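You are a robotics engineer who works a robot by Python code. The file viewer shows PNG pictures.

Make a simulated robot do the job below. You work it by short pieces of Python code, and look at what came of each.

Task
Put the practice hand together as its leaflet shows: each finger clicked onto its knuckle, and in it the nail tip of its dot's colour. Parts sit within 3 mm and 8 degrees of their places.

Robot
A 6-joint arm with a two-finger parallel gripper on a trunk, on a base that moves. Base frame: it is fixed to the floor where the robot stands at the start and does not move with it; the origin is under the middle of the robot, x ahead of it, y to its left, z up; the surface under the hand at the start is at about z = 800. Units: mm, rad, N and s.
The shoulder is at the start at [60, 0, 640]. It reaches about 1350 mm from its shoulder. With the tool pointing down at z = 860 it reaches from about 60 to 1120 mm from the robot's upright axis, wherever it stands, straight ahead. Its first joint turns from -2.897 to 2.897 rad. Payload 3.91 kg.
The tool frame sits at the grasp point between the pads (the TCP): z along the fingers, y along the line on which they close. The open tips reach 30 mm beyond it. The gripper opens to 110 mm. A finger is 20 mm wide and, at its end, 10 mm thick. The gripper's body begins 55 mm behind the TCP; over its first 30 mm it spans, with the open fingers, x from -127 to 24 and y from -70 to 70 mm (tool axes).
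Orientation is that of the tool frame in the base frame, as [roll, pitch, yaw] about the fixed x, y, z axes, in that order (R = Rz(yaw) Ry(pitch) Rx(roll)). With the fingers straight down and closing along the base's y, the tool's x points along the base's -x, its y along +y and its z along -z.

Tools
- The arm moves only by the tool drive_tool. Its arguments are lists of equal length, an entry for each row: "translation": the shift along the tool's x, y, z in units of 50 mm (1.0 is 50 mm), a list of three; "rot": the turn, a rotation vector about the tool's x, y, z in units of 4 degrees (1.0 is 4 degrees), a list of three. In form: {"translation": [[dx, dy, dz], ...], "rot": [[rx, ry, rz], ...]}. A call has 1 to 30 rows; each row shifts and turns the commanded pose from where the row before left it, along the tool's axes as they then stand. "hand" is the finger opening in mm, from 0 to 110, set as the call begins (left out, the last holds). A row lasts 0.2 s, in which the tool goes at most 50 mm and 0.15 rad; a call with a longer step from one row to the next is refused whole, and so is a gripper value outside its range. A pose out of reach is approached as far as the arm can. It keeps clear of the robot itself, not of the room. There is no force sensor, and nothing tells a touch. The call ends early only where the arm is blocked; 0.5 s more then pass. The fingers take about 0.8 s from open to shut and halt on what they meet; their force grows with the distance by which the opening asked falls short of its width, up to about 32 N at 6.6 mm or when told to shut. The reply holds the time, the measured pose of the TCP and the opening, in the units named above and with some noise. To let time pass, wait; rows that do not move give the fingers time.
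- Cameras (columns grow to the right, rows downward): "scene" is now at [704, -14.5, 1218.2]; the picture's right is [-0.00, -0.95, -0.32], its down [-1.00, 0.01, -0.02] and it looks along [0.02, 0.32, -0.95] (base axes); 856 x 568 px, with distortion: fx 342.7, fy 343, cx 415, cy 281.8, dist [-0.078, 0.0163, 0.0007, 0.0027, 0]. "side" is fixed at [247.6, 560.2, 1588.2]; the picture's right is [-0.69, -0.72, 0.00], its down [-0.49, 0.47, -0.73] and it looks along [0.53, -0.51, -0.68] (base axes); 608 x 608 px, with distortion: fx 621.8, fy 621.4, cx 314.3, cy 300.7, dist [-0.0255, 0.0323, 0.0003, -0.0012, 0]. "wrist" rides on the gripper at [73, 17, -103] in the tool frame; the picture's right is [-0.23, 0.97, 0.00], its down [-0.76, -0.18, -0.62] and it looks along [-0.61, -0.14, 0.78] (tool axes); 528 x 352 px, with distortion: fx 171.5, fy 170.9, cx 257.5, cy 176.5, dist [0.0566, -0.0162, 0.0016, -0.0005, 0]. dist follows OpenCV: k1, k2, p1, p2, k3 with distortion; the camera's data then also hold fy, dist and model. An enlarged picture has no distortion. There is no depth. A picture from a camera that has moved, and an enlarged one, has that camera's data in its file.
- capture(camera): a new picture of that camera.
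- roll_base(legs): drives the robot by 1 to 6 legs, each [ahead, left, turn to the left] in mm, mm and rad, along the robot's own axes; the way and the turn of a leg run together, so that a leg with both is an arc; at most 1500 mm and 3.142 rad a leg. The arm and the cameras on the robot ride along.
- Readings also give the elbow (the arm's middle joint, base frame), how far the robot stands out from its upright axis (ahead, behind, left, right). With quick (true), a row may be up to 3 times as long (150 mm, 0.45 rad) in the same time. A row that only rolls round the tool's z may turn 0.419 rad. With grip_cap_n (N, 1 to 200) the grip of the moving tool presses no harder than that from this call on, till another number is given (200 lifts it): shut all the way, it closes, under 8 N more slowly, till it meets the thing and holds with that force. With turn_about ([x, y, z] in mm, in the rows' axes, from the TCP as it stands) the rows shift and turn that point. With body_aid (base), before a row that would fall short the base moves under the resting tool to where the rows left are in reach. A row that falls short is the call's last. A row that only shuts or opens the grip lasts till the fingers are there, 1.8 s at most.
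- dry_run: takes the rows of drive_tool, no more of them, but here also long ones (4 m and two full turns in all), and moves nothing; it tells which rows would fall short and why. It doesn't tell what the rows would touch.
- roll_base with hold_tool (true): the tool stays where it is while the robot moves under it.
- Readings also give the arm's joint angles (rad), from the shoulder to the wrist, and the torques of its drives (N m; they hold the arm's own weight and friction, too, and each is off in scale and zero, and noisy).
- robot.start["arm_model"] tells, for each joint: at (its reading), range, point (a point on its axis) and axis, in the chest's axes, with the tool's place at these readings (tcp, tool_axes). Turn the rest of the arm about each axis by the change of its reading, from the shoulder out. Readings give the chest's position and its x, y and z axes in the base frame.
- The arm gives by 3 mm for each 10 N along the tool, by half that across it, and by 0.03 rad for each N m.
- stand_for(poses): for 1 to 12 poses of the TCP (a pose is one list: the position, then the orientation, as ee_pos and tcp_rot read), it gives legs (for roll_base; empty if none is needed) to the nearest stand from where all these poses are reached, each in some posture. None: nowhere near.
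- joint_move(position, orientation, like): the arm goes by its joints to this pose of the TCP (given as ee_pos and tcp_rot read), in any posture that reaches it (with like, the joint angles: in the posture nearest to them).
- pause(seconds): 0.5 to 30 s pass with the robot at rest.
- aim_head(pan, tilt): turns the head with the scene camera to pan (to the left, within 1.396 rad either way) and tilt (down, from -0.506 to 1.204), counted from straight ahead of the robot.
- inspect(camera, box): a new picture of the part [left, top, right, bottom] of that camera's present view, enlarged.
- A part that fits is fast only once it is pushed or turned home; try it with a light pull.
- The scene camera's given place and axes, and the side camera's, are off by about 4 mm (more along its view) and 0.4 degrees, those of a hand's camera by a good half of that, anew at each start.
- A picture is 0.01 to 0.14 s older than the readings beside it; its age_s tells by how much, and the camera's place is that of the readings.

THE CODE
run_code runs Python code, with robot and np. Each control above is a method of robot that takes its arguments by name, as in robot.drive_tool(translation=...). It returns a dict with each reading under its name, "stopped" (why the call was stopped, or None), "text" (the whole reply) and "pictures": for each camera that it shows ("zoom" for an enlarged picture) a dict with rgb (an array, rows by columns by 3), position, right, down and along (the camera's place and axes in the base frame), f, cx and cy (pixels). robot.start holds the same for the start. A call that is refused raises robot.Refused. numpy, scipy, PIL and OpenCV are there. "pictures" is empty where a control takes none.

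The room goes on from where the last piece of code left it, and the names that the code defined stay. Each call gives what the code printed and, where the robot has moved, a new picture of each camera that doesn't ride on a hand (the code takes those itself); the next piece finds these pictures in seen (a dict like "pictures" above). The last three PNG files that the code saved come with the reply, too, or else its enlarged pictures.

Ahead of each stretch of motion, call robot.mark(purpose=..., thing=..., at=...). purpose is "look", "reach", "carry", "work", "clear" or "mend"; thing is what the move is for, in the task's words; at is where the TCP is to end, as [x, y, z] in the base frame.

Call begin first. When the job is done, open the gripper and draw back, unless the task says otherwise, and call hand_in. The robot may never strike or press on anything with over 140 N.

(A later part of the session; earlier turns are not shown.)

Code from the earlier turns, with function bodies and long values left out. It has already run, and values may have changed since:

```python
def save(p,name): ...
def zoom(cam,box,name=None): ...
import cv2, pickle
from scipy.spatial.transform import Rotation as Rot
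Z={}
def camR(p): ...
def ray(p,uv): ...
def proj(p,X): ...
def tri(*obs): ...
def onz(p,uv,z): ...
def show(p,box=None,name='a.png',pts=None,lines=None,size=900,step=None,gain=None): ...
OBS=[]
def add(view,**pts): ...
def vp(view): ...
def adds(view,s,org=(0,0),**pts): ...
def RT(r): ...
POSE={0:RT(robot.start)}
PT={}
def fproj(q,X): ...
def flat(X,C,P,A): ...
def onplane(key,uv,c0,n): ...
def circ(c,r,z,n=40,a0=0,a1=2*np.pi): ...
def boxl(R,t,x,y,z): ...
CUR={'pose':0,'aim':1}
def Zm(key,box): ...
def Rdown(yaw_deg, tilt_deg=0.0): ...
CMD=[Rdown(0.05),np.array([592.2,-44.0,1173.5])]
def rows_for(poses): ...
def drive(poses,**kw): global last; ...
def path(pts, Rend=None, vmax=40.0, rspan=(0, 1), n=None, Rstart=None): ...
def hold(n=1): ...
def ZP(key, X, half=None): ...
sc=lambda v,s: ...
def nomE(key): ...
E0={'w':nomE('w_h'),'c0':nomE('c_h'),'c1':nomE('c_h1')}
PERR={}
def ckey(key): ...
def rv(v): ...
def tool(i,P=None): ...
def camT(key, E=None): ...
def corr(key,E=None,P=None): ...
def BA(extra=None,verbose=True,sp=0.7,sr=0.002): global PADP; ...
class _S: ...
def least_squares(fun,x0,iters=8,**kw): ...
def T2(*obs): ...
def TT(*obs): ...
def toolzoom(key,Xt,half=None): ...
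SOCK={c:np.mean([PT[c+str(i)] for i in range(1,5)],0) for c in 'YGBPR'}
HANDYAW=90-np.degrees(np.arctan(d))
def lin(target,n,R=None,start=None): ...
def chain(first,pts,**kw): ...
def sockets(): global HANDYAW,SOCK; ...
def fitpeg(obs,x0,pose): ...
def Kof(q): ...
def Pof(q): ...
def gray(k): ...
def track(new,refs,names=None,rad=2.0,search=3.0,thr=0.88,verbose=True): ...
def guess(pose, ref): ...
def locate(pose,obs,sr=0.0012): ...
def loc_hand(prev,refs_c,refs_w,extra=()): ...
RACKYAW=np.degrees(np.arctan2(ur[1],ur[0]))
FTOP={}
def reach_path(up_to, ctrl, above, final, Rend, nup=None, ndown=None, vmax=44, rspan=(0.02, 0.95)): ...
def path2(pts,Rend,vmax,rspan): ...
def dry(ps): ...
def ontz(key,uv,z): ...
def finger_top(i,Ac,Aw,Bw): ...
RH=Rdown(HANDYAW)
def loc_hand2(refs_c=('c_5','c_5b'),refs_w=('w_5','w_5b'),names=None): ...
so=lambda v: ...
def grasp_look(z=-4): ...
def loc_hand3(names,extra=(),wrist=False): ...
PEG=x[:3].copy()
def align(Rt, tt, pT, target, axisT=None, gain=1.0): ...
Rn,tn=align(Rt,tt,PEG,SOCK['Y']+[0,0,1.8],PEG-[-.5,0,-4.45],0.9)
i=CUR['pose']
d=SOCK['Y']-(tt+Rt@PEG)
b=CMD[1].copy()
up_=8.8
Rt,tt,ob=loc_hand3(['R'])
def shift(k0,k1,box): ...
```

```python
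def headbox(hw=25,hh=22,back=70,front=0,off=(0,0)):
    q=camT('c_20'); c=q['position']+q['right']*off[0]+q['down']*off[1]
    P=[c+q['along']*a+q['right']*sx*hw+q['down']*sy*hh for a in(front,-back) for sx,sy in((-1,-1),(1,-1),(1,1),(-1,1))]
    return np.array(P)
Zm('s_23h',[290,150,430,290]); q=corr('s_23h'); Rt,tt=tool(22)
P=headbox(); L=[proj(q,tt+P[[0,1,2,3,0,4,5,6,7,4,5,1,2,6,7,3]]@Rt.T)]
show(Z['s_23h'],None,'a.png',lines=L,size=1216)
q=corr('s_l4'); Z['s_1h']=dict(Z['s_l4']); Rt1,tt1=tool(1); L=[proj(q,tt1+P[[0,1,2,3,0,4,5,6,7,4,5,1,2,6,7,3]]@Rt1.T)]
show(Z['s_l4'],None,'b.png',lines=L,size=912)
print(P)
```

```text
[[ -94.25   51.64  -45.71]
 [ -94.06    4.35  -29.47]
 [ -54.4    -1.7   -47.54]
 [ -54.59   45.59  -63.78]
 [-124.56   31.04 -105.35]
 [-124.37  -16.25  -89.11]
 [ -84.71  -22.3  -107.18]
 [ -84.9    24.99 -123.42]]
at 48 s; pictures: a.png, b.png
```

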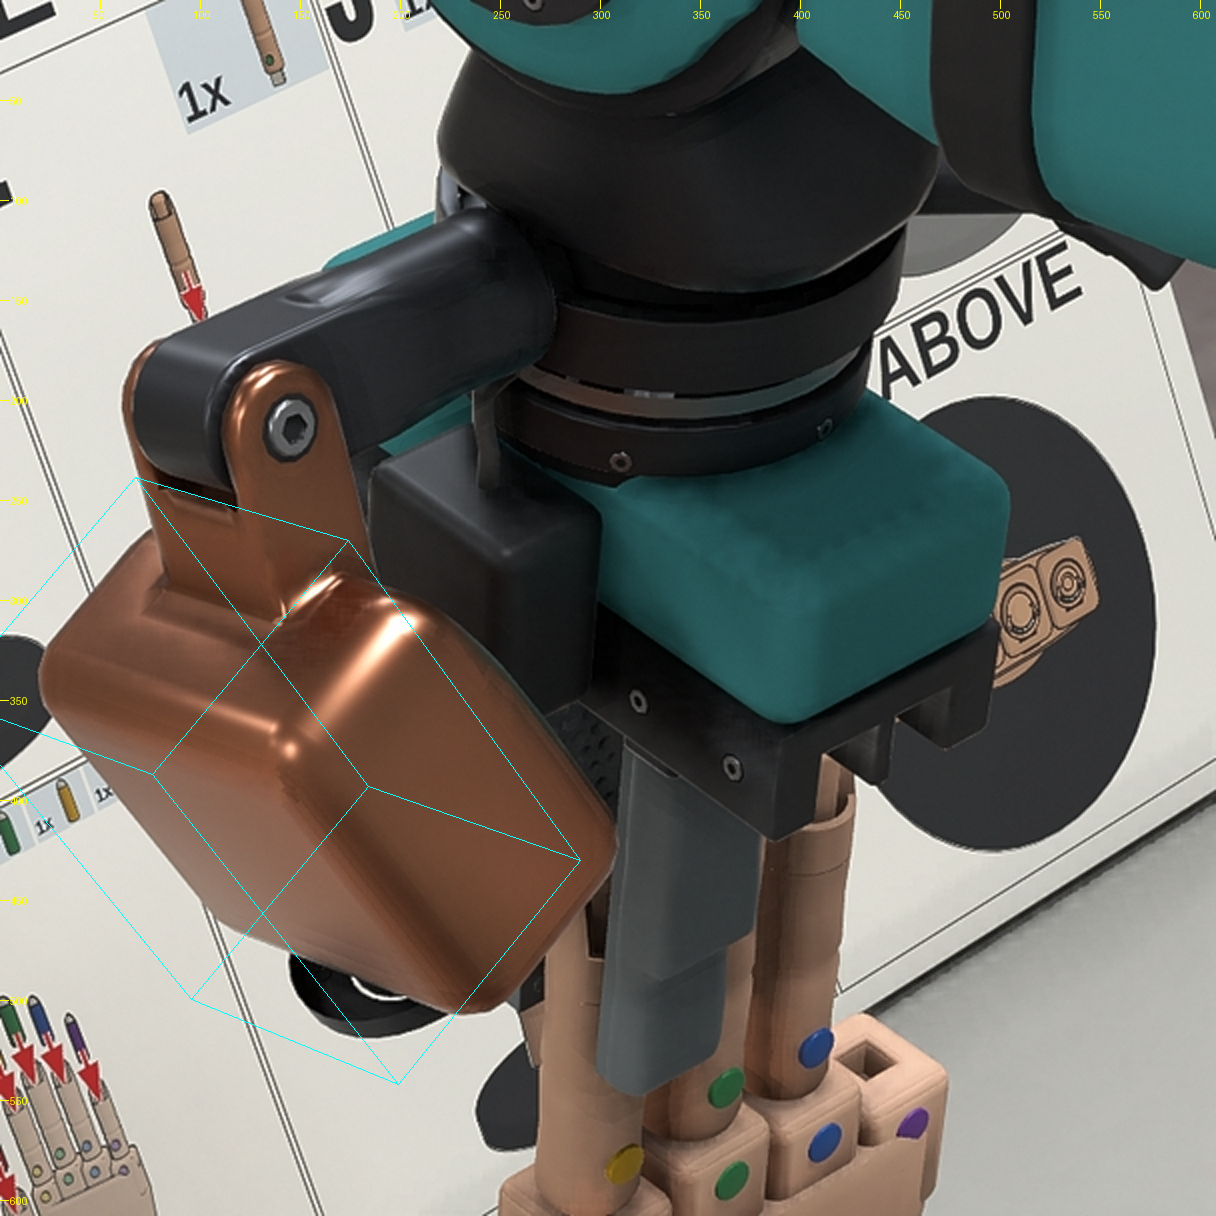

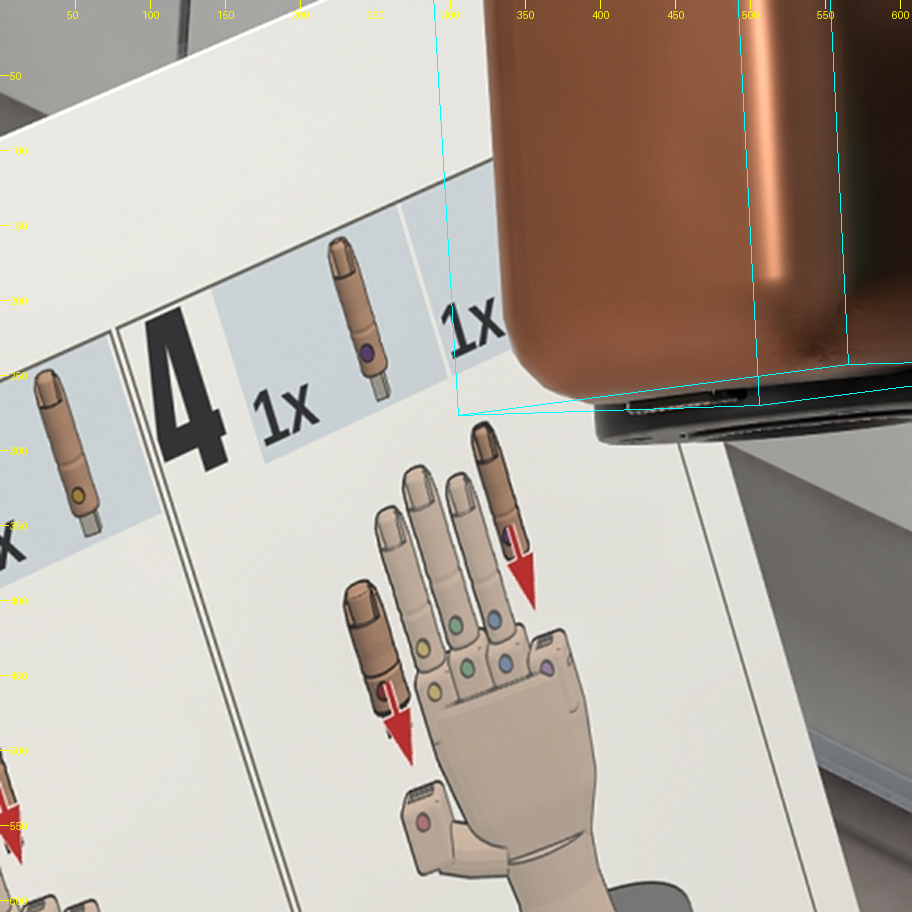

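```python
Rn_,cn=E0['c1']
def headpts(hw=26,hh=19,back=68,front=-2,oy=0,ring=(18,8)):
    r_,d_,a_=Rn_; c=cn+d_*oy
    P=np.array([c+a_*a+r_*sx*hw+d_*sy*hh for a in(front,-back) for sx,sy in((-1,-1),(1,-1),(1,1),(-1,1))])
    th=np.linspace(0,2*np.pi,30); C=cn+a_*ring[1]+ring[0]*(np.cos(th)[:,None]*r_+np.sin(th)[:,None]*d_)
    return P,C
P,C=headpts()
for key,po,nm,sz in(('s_23h',22,'a.png',1216),('s_l4',1,'b.png',912)):
    q=corr(key); Rt_,tt_=tool(po)
    show(Z[key],None,nm,lines=[proj(q,tt_+P[[0,1,2,3,0,4,5,6,7,4,5,1,2,6,7,3]]@Rt_.T),proj(q,tt_+C@Rt_.T)],size=sz)
print(P,C[C[:,2].argmax()])
```

```text
[[ -85.94   56.72  -44.81]
 [ -85.83    7.54  -27.92]
 [ -51.62    2.24  -43.57]
 [ -51.72   51.42  -60.46]
 [-114.64   37.36 -100.99]
 [-114.54  -11.82  -84.1 ]
 [ -80.33  -17.12  -99.76]
 [ -80.43   32.06 -116.65]] [-76.76  23.31 -26.24]
at 48 s; pictures: a.png, b.png
```

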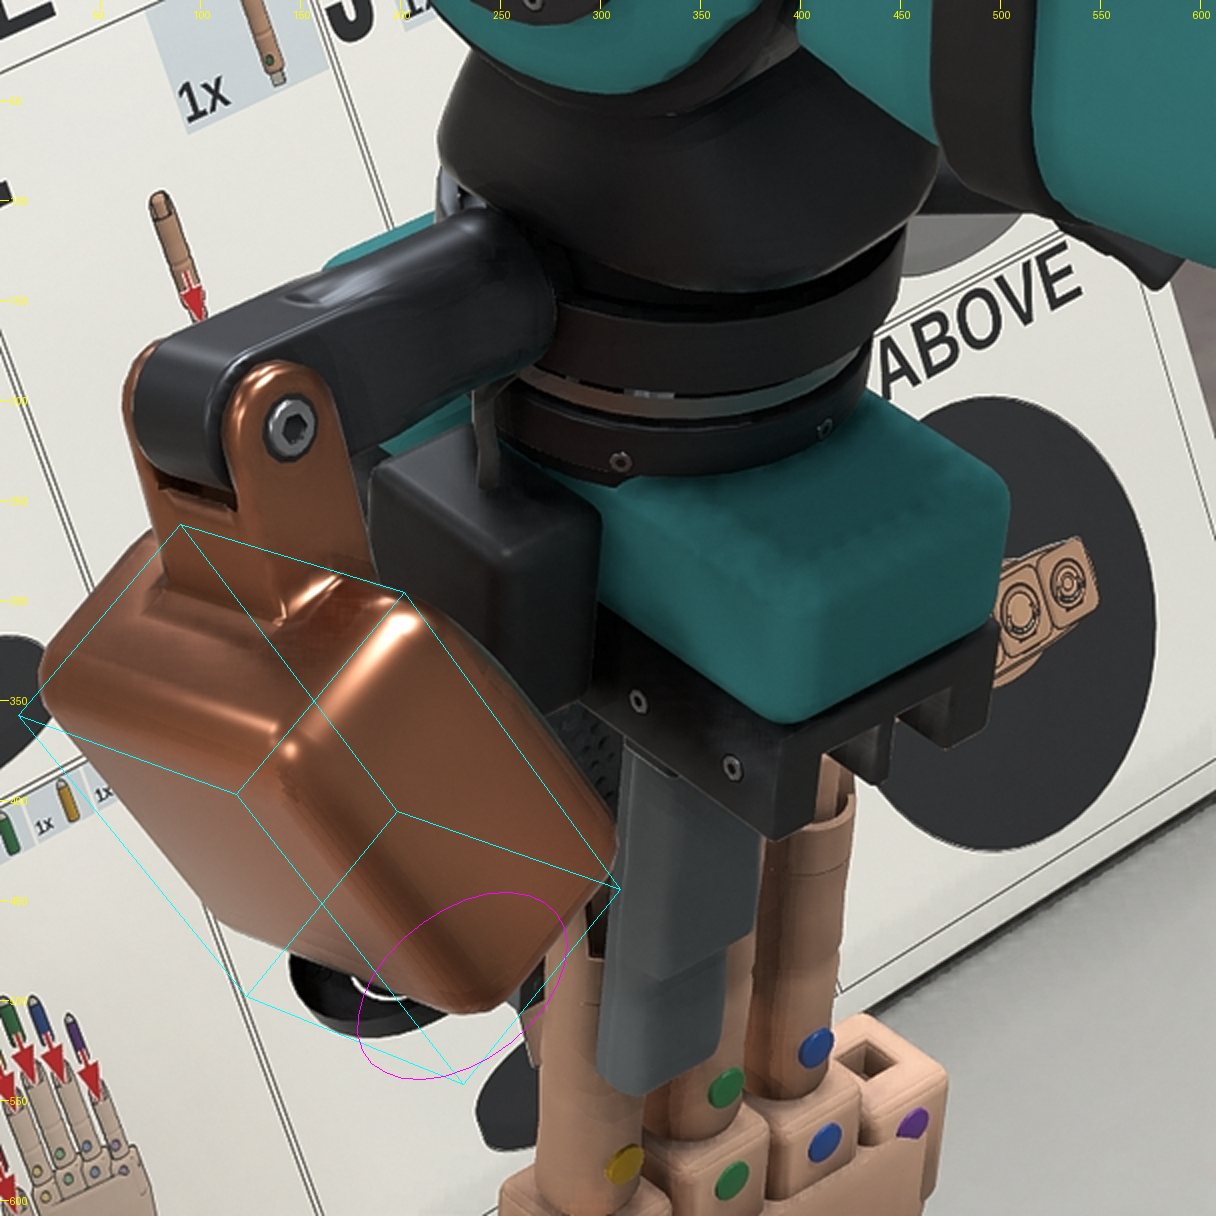

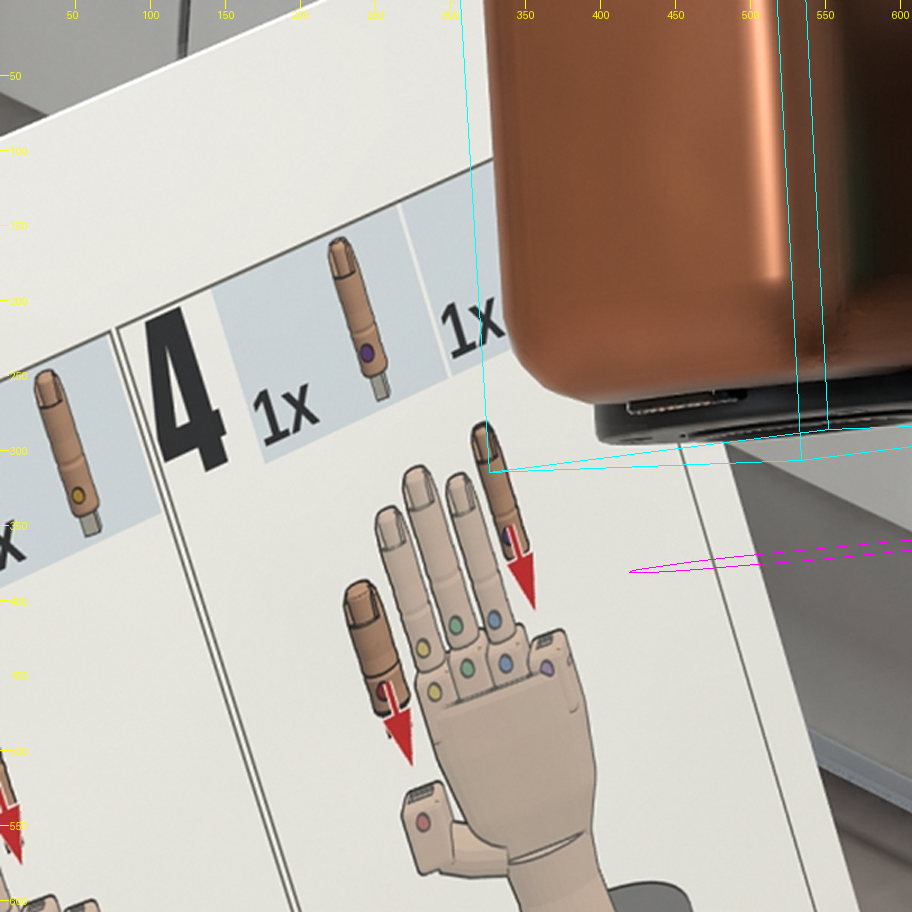

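```python
robot.mark(purpose='clear',thing='index finger (yellow dot)',at=[703,32,1085])
drive(hold(1),hand=45)
ZP('s_24',SOCK['Y']+[0,0,15],45); print('knuckle dot back',shift('s_22','s_24',(320,386,358,425)))
fin=FTOP['p']+[0,0,-2.5]-[0.2,0.4,2.1]
ps=reach_path(1078,[CMD[1]*[1,1,0]+[0,25,1125],fin*[1,1,0]+[0,-10,1090]],fin+[0,0,52],fin,Rdown(RACKYAW),rspan=(0.08,0.95))
print(np.array([p[1] for p in ps]).round(0)); dry(ps)
robot.mark(purpose='reach',thing='little finger (purple dot)',at=fin.round().tolist())
drive(ps,hand=42)
grasp_look(-2.5)
```

```text
pose 24 t 48.2 stopped None pos [ 703.1   29.6 1035.7] meas-cmd [-0.    0.21  1.91] rot err deg [ 0.18  0.05 -0.3 ] w 45.5 tq [-0.71, -28.36, 0.67, -21.2, 0.01, -0.13, 0.58]
knuckle dot back [-0.65  0.22  0.98]
[[ 703.   29. 1043.]
 [ 703.   29. 1059.]
 [ 703.   29. 1078.]
 [ 708.   45. 1091.]
 [ 719.   67. 1096.]
 [ 733.   91. 1097.]
 [ 748.  117. 1094.]
 [ 764.  144. 1087.]
 [ 781.  171. 1076.]
 [ 797.  197. 1062.]
 [ 811.  221. 1044.]
 [ 824.  241. 1023.]
 [ 834.  258.  999.]
 [ 840.  269.  975.]
 [ 843.  275.  951.]
 [ 844.  278.  929.]
 [ 844.  278.  911.]
 [ 844.  278.  895.]
 [ 844.  278.  884.]
 [ 844.  278.  877.]]
20 every row is in reach
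pose 25 t 53.3 stopped None pos [844.3 279.6 878.8] meas-cmd [0.34 1.88 1.75] rot err deg [-0.15  0.01 -0.07] w 42.6 tq [0.74, -47.6, 0.91, -20.66, -0.02, -0.17, 0.44]
at 53 s; pictures: scene, side, a.png, b.png
```

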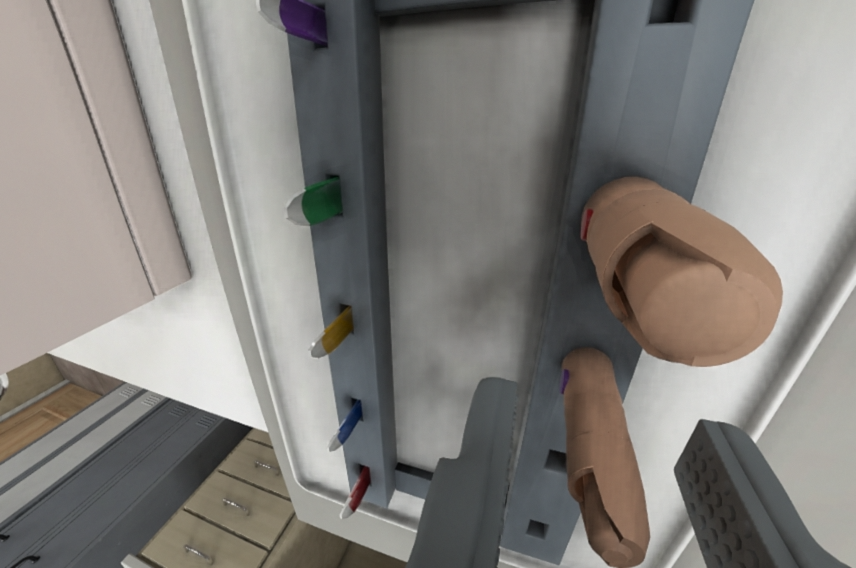

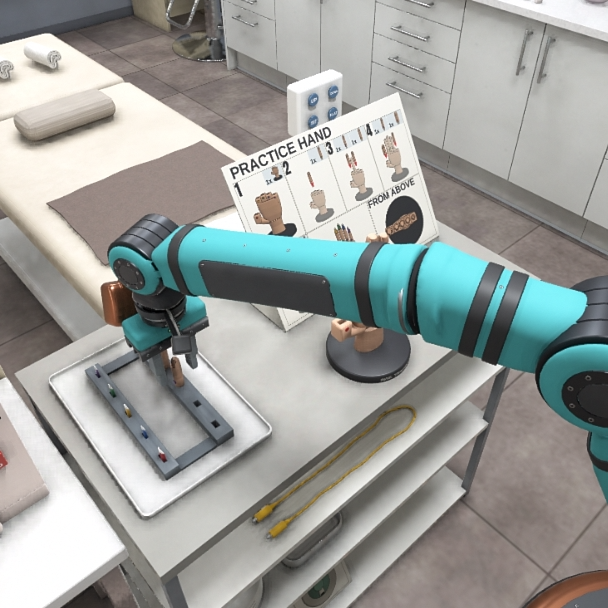

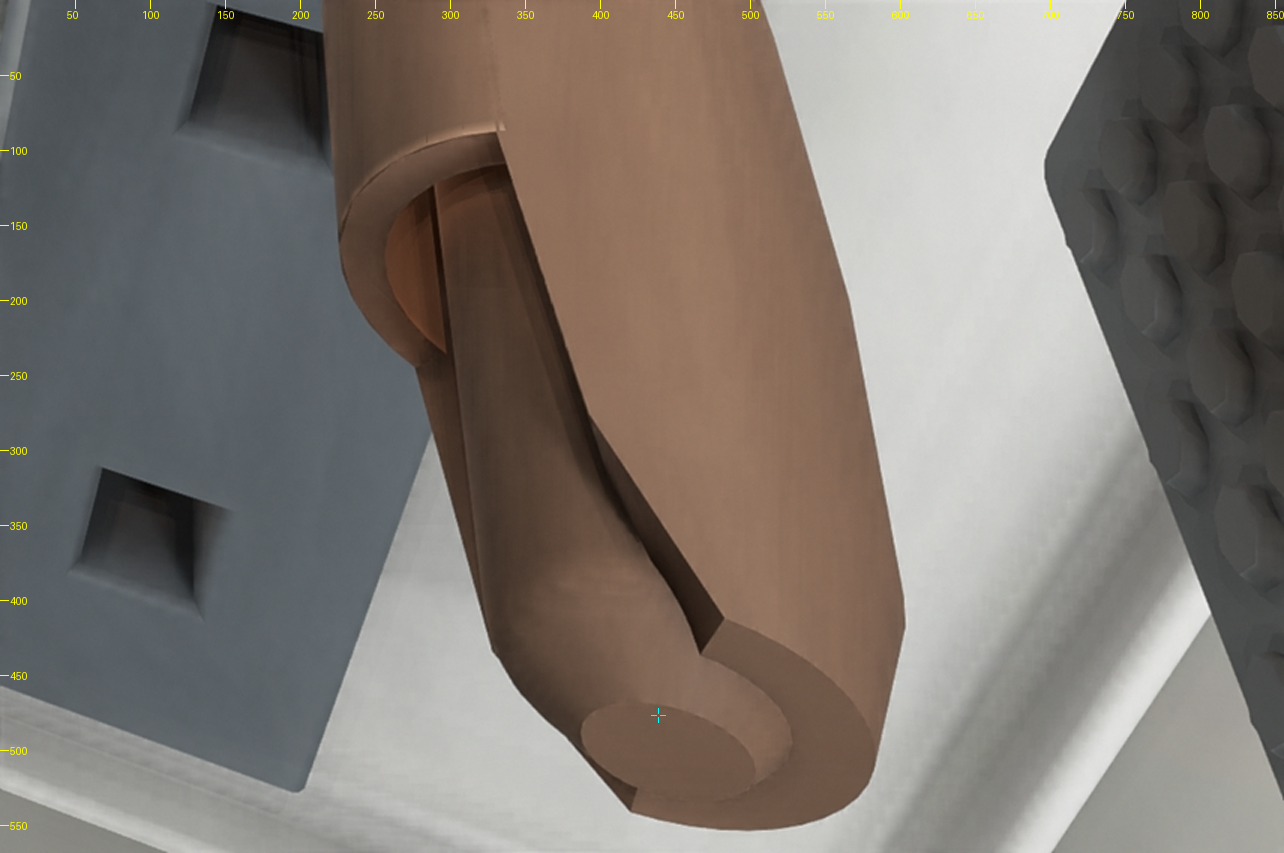

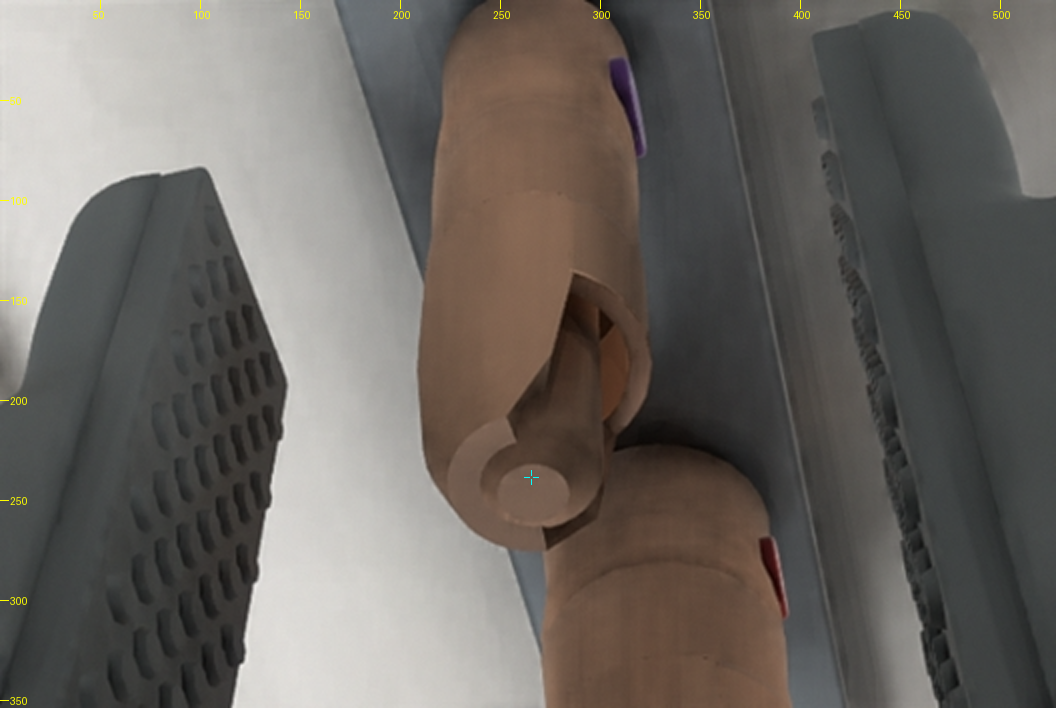

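```python
top_p=finger_top(25,(725,618),(546,549),(507,417))
Zm('c_25a',[250,155,392,250]); Zm('c_25b',[270,285,412,380]); Zm('w_25a',[295,15,395,125])
assert abs(top_p[1])<0.8 and abs(top_p[0])<2
drive(hold(1),hand=0)
OFFH=np.array([-0.6,0.7,1.8])
pegT=np.array([top_p[0],1.3,top_p[2]+60.5+10.2])
RHp=rv(np.radians(1.0)*np.array([-np.cos(np.radians(HANDYAW)),-np.sin(np.radians(HANDYAW)),0]))@RH
fin=SOCK['P']+[0,0,4.5]-RHp@pegT-OFFH; print(fin,RHp@pegT)
ps=reach_path(CMD[1][2]+28,[CMD[1]*[1,1,0]+[-10,0,1120],fin*[1,1,0]+[0,0,1215]],fin+[0,-3,100],fin,RHp,nup=3,ndown=6)
print(np.array([p[1] for p in ps]).round(0)); dry(ps)
robot.mark(purpose='carry',thing='little finger (purple dot)',at=(fin+[0,0,-13]).round().tolist())
drive(ps)
i=CUR['pose']; PERR[i]=np.r_[CMD[1]+OFFH-POSE[i][1],0,0,0]
toolzoom('c_%d'%i,[0,0,66]); toolzoom('w_%d'%i,[8,0,66]); ZP('s_%d'%i,SOCK['P']+[0,0,15],45)
show(Z['c_%d'%i],None,'a.png',size=1284); show(Z['w_%d'%i],None,'b.png',size=1056); show(Z['s_%d'%i],(200,200,420,420),'c.png',size=880)
```

```text
A [-5.59 -0.37 -2.6 ] [0.0, 0.0] B [ 4.76 -0.35 -2.6 ] centre [-0.42 -0.36 -2.6 ] width 10.349657743174784 yaw 0.10608423945693121
pose 26 t 54.1 stopped None pos [845.2 277.7 878.2] meas-cmd [ 1.24 -0.02  1.15] rot err deg [-0.15  0.01 -0.07] w 14.3 tq [-0.41, -47.34, 0.7, -20.1, -0.15, -0.09, 0.57]
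[ 697.65  -38.67 1028.63] [ -0.08   0.42 -68.11]
[[ 844.  278.  883.]
 [ 844.  278.  893.]
 [ 844.  278.  905.]
 [ 842.  276.  932.]
 [ 838.  270.  961.]
 [ 832.  259.  992.]
 [ 824.  242. 1024.]
 [ 813.  219. 1053.]
 [ 800.  192. 1081.]
 [ 786.  162. 1105.]
 [ 771.  129. 1125.]
 [ 756.   95. 1141.]
 [ 741.   61. 1153.]
 [ 727.   28. 1159.]
 [ 714.   -3. 1160.]
 [ 702.  -30. 1151.]
 [ 698.  -42. 1129.]
 [ 698.  -41. 1105.]
 [ 698.  -40. 1083.]
 [ 698.  -40. 1064.]
 [ 698.  -39. 1048.]
 [ 698.  -39. 1035.]
 [ 698.  -39. 1029.]]
23 every row is in reach
pose 27 t 59.6 stopped None pos [ 697.   -39.3 1030.8] meas-cmd [-0.65 -0.63  2.17] rot err deg [ 0.13  0.15 -0.24] w 14.3 tq [-0.71, -27.37, 0.24, -20.33, 0.12, -0.12, 0.56]
at 60 s; pictures: scene, side, a.png, b.png, c.png
```

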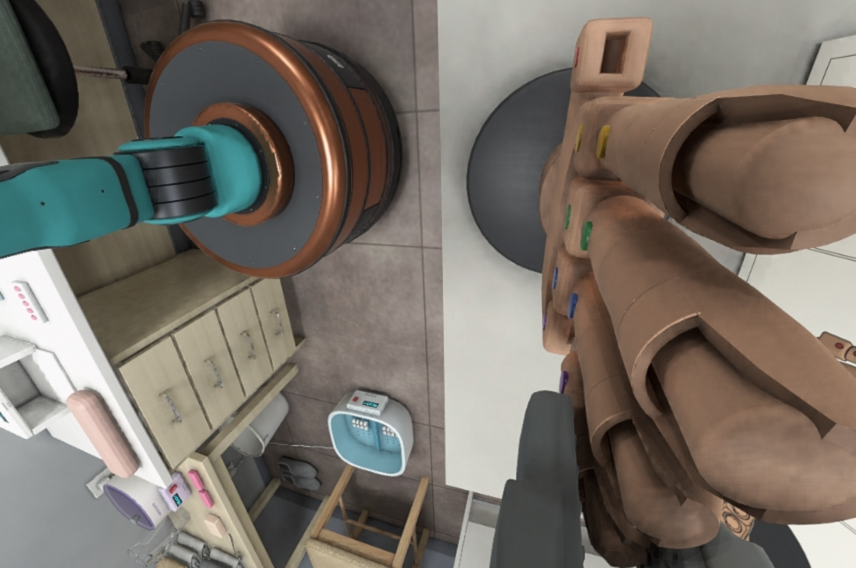

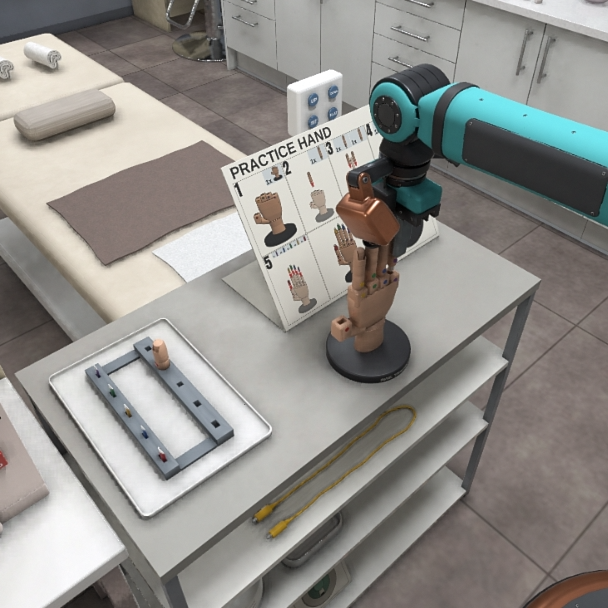

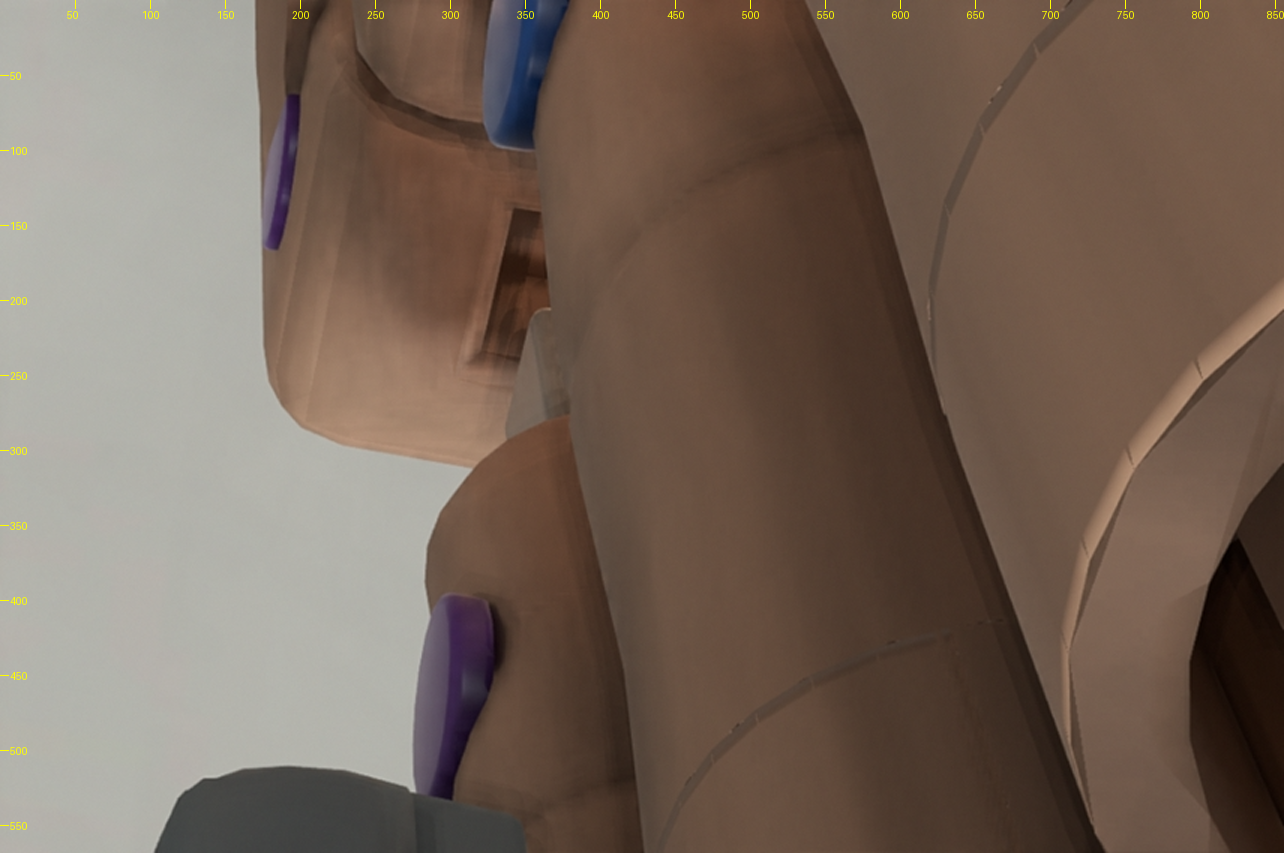

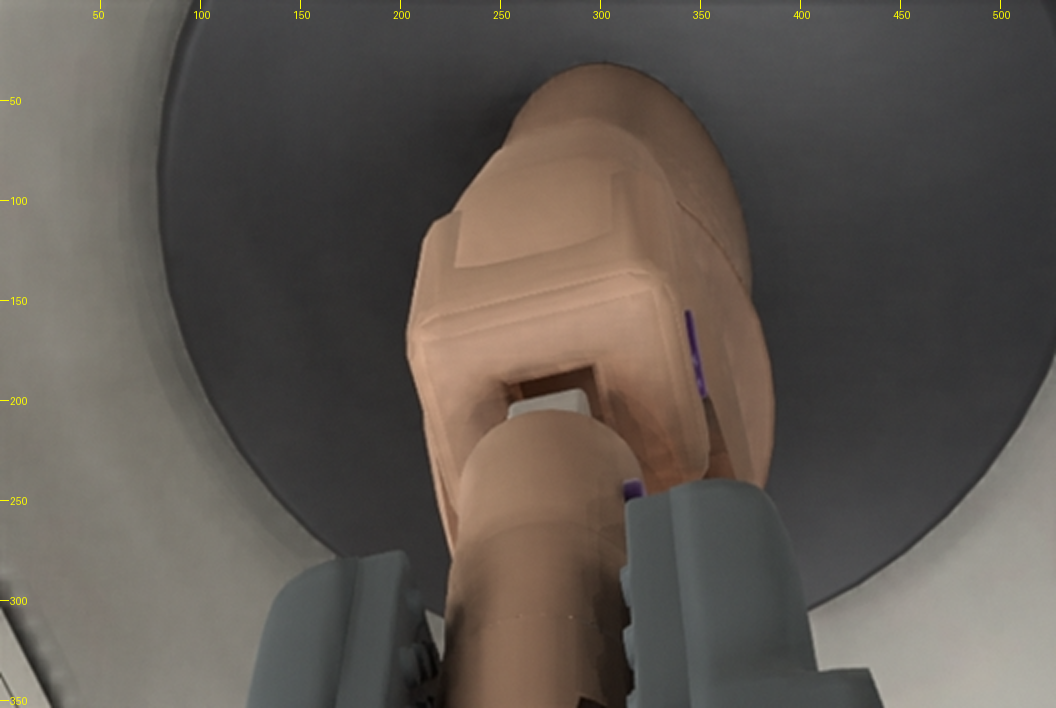

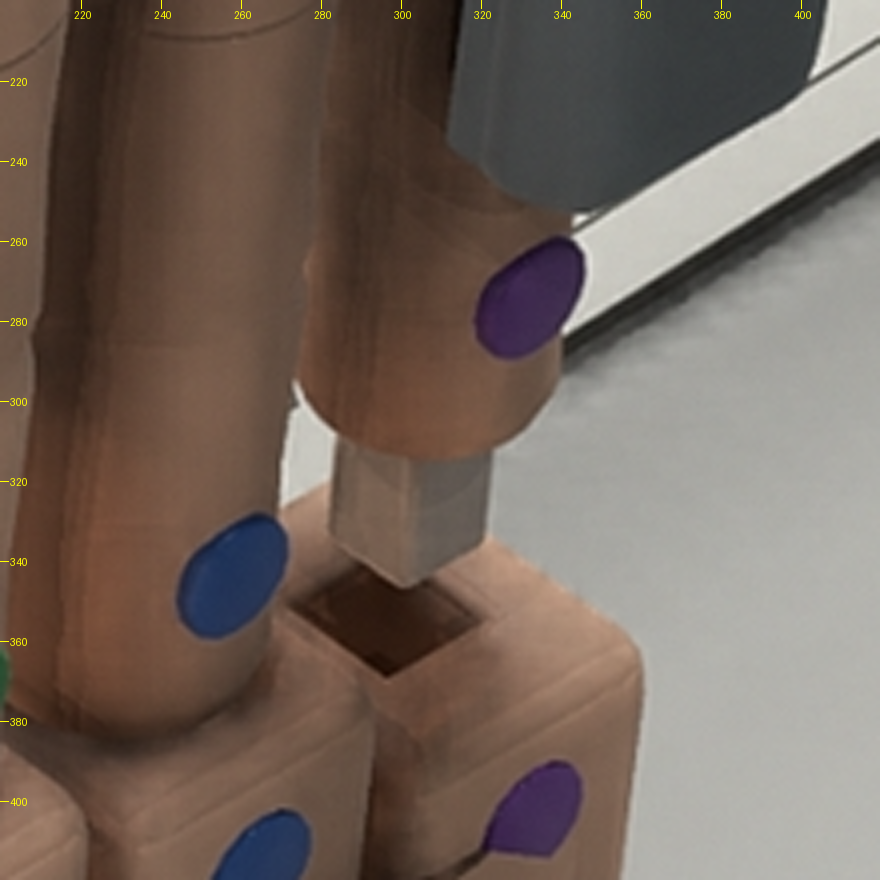

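```python
ex=[('P4','c_27',sc((511,206),1.5)),('P3','c_27',sc((466,369),1.5)),('P2','w_27',sc((502,383),2)),('P3','w_27',sc((595,364),2))]
Rt,tt,ob=loc_hand3(['R'],ex)
x,res=fitpeg([('c_27',-1,1,sc((534,305),1.5)),('w_27',1,-1,sc((508,404),2)),('w_27',1,1,sc((585,388),2)),('s_27',-1,-1,so((329,538))),('s_27',-1,1,so((404,589))),('s_27',1,1,so((485,545)))],np.array([0,0,68,3.3,3.3,0]),27)
print(x,np.degrees(x[5]),res); PEG=x[:3].copy(); print('socket-peg',SOCK['P']-(tt+Rt@PEG))
Zm('c_27g',[620,290,856,530]); Zm('c_27y',[640,85,856,260])
show(Z['s_27'],(200,200,420,420),'c.png',size=880,pts=proj(corr('s_27'),[PT['P%d'%k] for k in range(1,5)]))
show(Z['c_27g'],None,'a.png',size=1284); show(Z['c_27y'],None,'b.png',size=1284)
```

```text
located 27 [ 696.72  -38.62 1030.38] true-cmd [-0.93  0.05  1.76] [ 0.12  0.18 -0.16] n 8 res 1.62 4.15
located 27 [ 696.72  -38.62 1030.39] true-cmd [-0.93  0.05  1.76] [ 0.12  0.18 -0.16] n 8 res 1.62 4.14
['R4', 'R1', 'R2', 'R3', 'P4', 'P3', 'P2', 'P3']
[-0.13  0.78 67.54  3.43  3.33 -0.01] -0.3460078383436676 [ 0.26  0.58  1.08  0.41 -0.27 -0.24 -1.52 -0.38  0.04  1.61  0.9   0.4  -0.12]
socket-peg [ 0.05  0.84 -5.03]
at 60 s; pictures: c.png, a.png, b.png
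```

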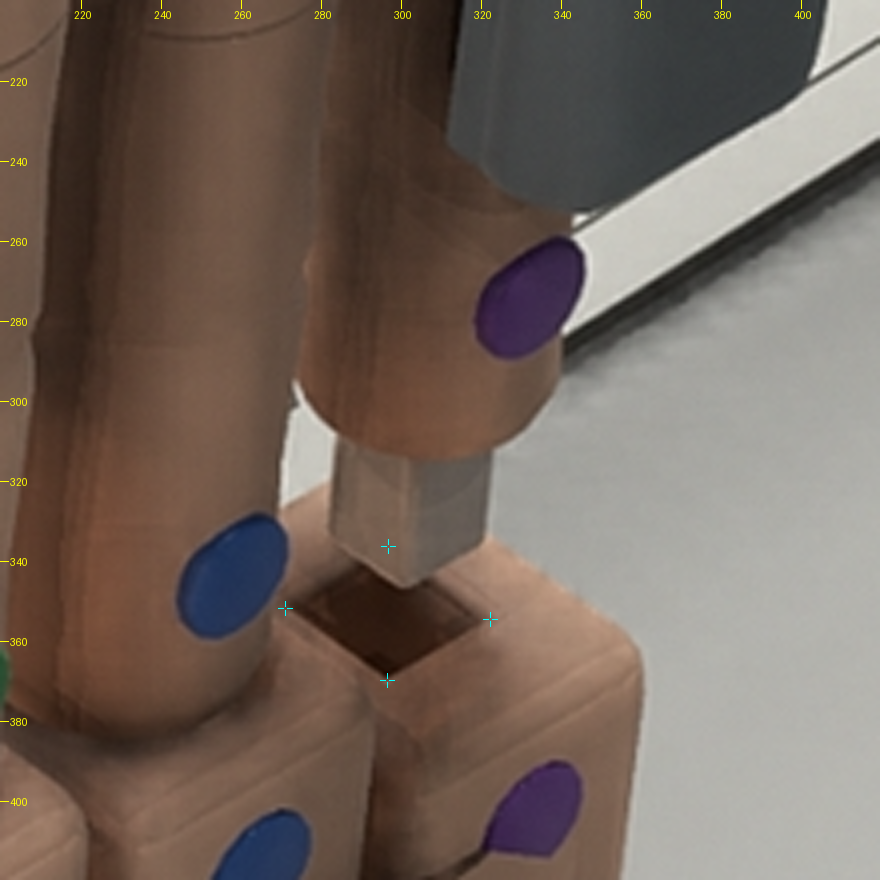

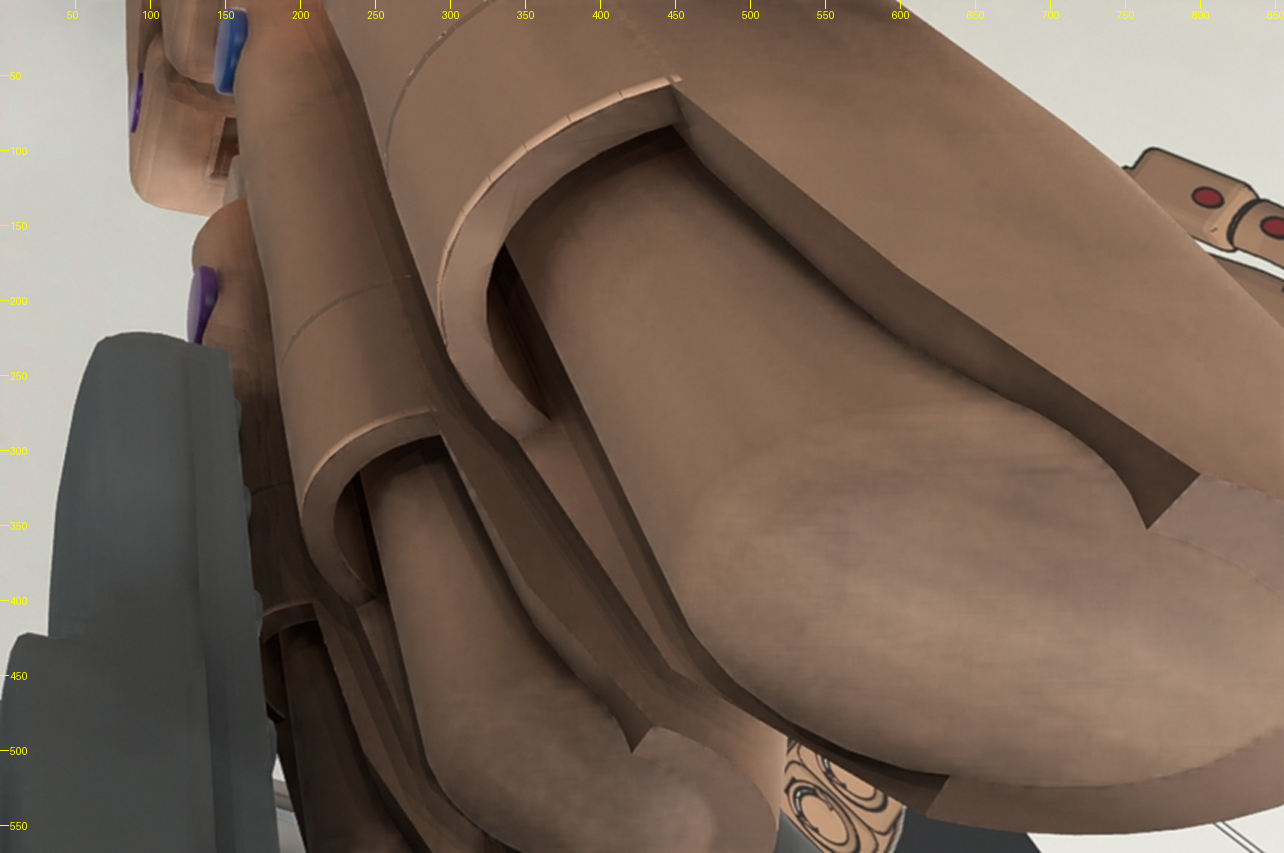

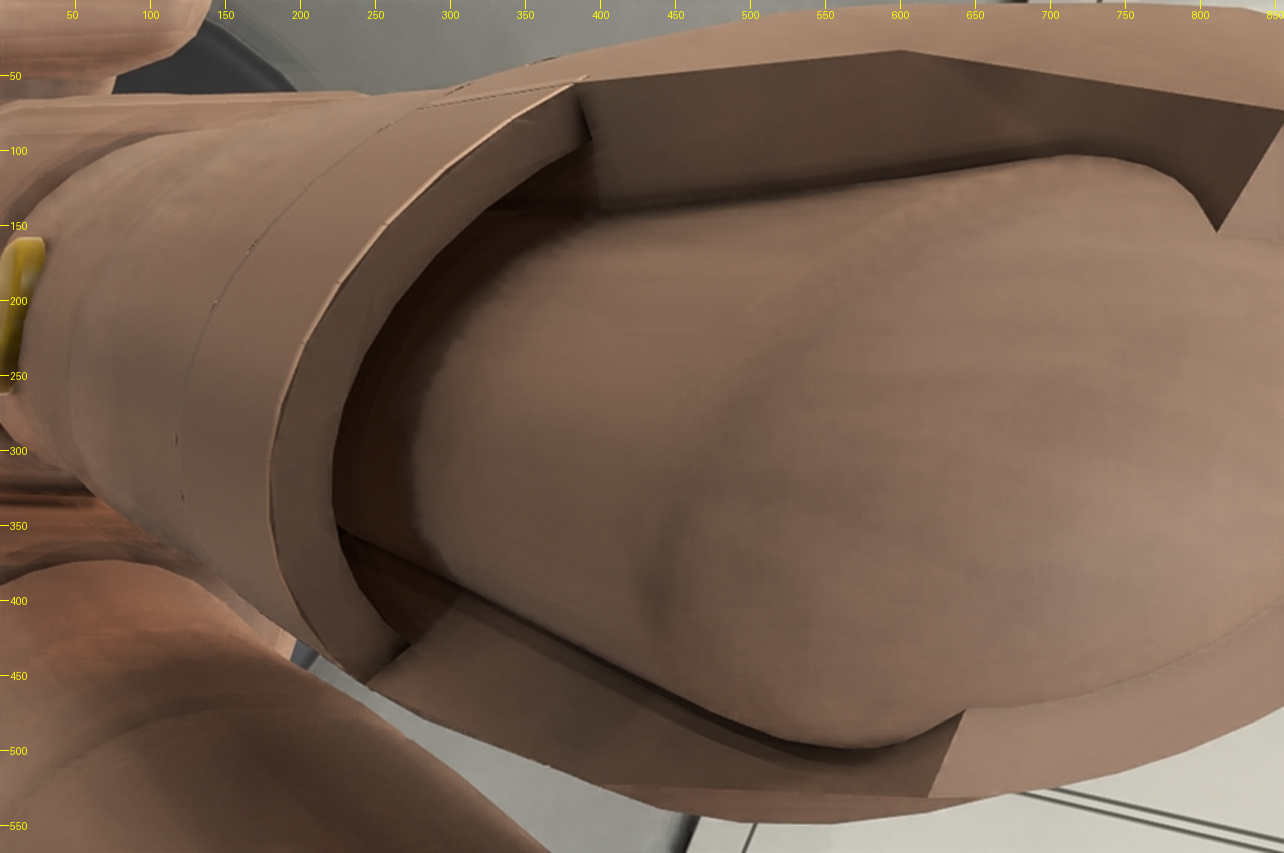

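```python
b=CMD[1].copy()
drive([(CMD[0],b+[0,.5*a,z]) for a,z in((.8,-1.8),(1,-3.4))])
guess(28,27)
toolzoom('c_28',[0,0,66]); toolzoom('w_28',[8,0,66]); ZP('s_28',SOCK['P']+[0,0,15],45)
add('c_27',P4=ex[0][2],P3=ex[1][2]); add('w_27',P2=ex[2][2],P3=ex[3][2])
ex2=track('c_28',['c_27'],rad=1.2,search=2,thr=.8)+track('w_28',['w_27'],rad=1.5,search=2,thr=.8)
OBS[:]=[o for o in OBS if o[1] not in('c_27','w_27')]
Rt,tt,ob=loc_hand3(['R'],ex2); print('socket-peg',SOCK['P']-(tt+Rt@PEG))
show(Z['c_28'],(250,100,500,330),'a.png',size=750,pts=proj(corr('c_28'),[PT['P%d'%k] for k in range(1,5)])); show(Z['w_28'],(200,150,360,260),'b.png',size=800,pts=proj(corr('w_28'),[PT['P%d'%k] for k in range(1,5)])); show(Z['s_28'],(200,200,420,420),'c.png',size=880)
```

```text
pose 28 t 60.3 stopped None pos [ 697.4  -37.  1027. ] meas-cmd [-0.25  1.17  1.77] rot err deg [ 0.13  0.15 -0.24] w 14.3 tq [0.18, -28.43, 0.47, -20.77, 0.12, -0.24, 0.51]
c_28 {'P3': 0.89}
w_28 {'P2': 0.98, 'P3': 0.99}
located 28 [ 696.92  -36.74 1026.92] true-cmd [-0.73  1.42  1.7 ] [ 0.11  0.19 -0.16] n 7 res 1.92 2.96
located 28 [ 696.92  -36.74 1026.92] true-cmd [-0.73  1.42  1.7 ] [ 0.11  0.19 -0.16] n 7 res 1.91 2.96
['R4', 'R1', 'R2', 'R3', 'P3', 'P2', 'P3']
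socket-peg [-0.14 -1.02 -1.56]
at 60 s; pictures: scene, side, a.png, b.png, c.png
```

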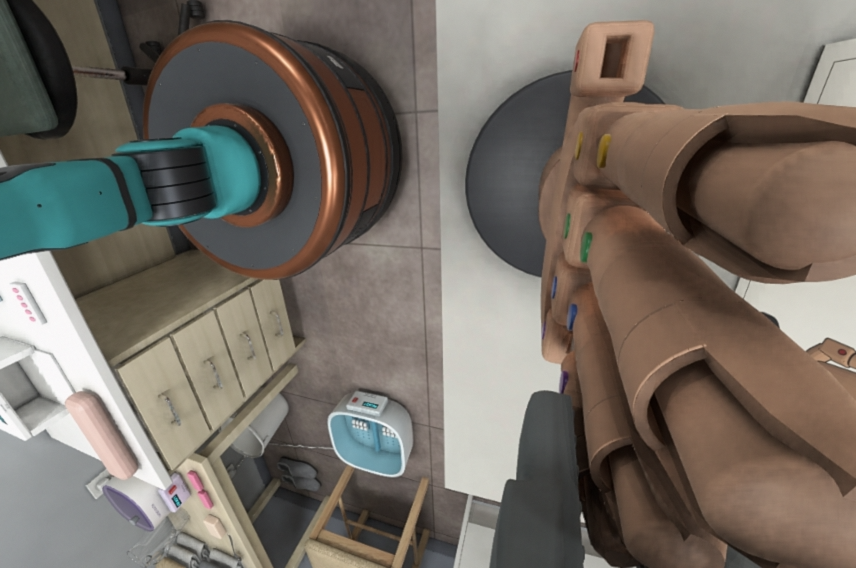

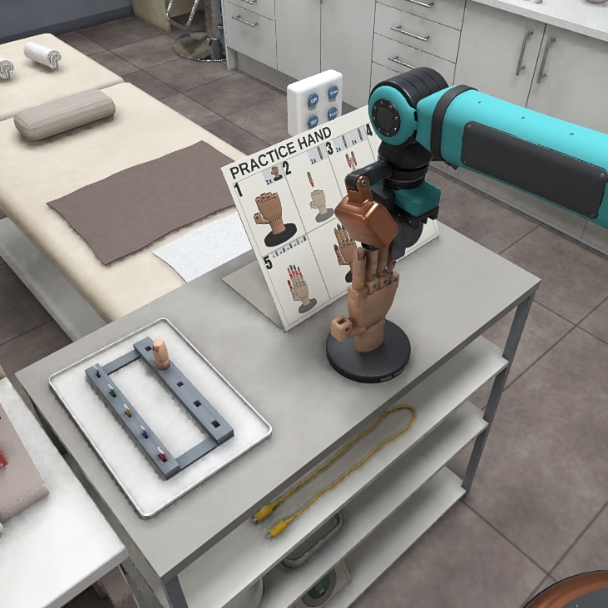

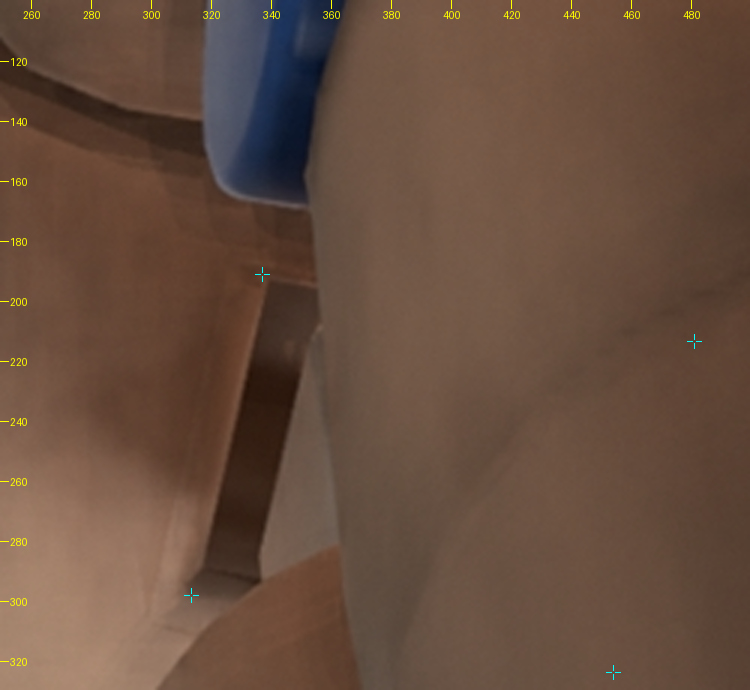

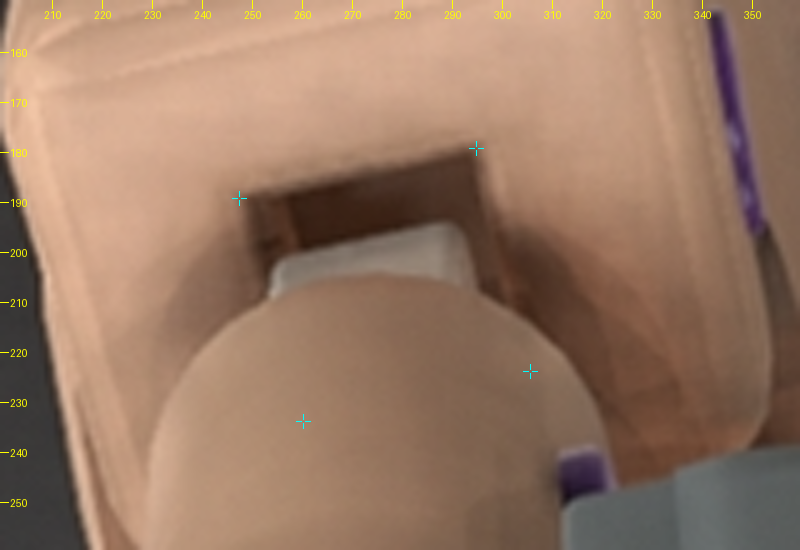

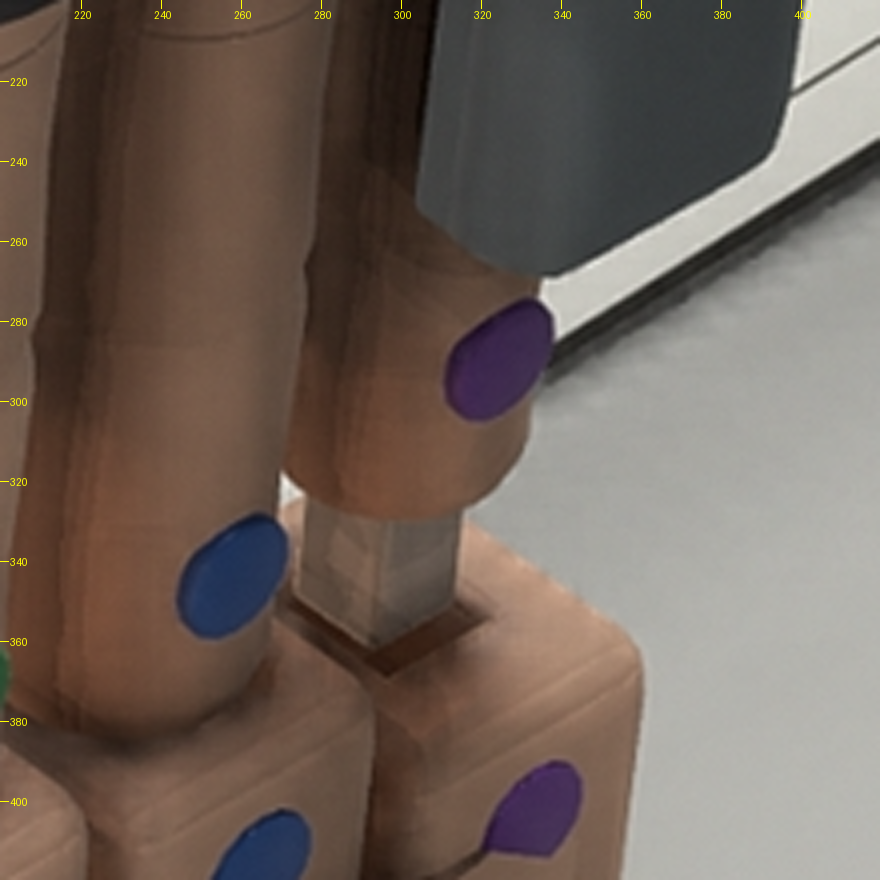

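```python
ZP('s_28b',SOCK['P']+[0,0,15],45); print('since',shift('s_28','s_28b',(305,268,345,310)))
robot.mark(purpose='work',thing='little finger (purple dot)',at=[697,-38,1015])
b=CMD[1].copy()
drive([(CMD[0],b+[-.1,-.7,z]) for z in (-0.4,-1.8,-4.5,-7.5,-10.5,-13.5,-16,-17.5)])
ZP('s_29',SOCK['P']+[0,0,15],45); show(Z['s_29'],(200,200,420,420),'a.png',size=660)
```

```text
since [0.01 0.02 1.  ]
pose 29 t 62.2 stopped None pos [ 696.4  -38.3 1014.6] meas-cmd [-1.15  0.57  6.87] rot err deg [ 0.17 -0.08 -0.24] w 14.3 tq [-0.32, -21.03, 0.85, -13.32, 0.0, 0.15, 0.61]
at 62 s; pictures: scene, side, a.png
```

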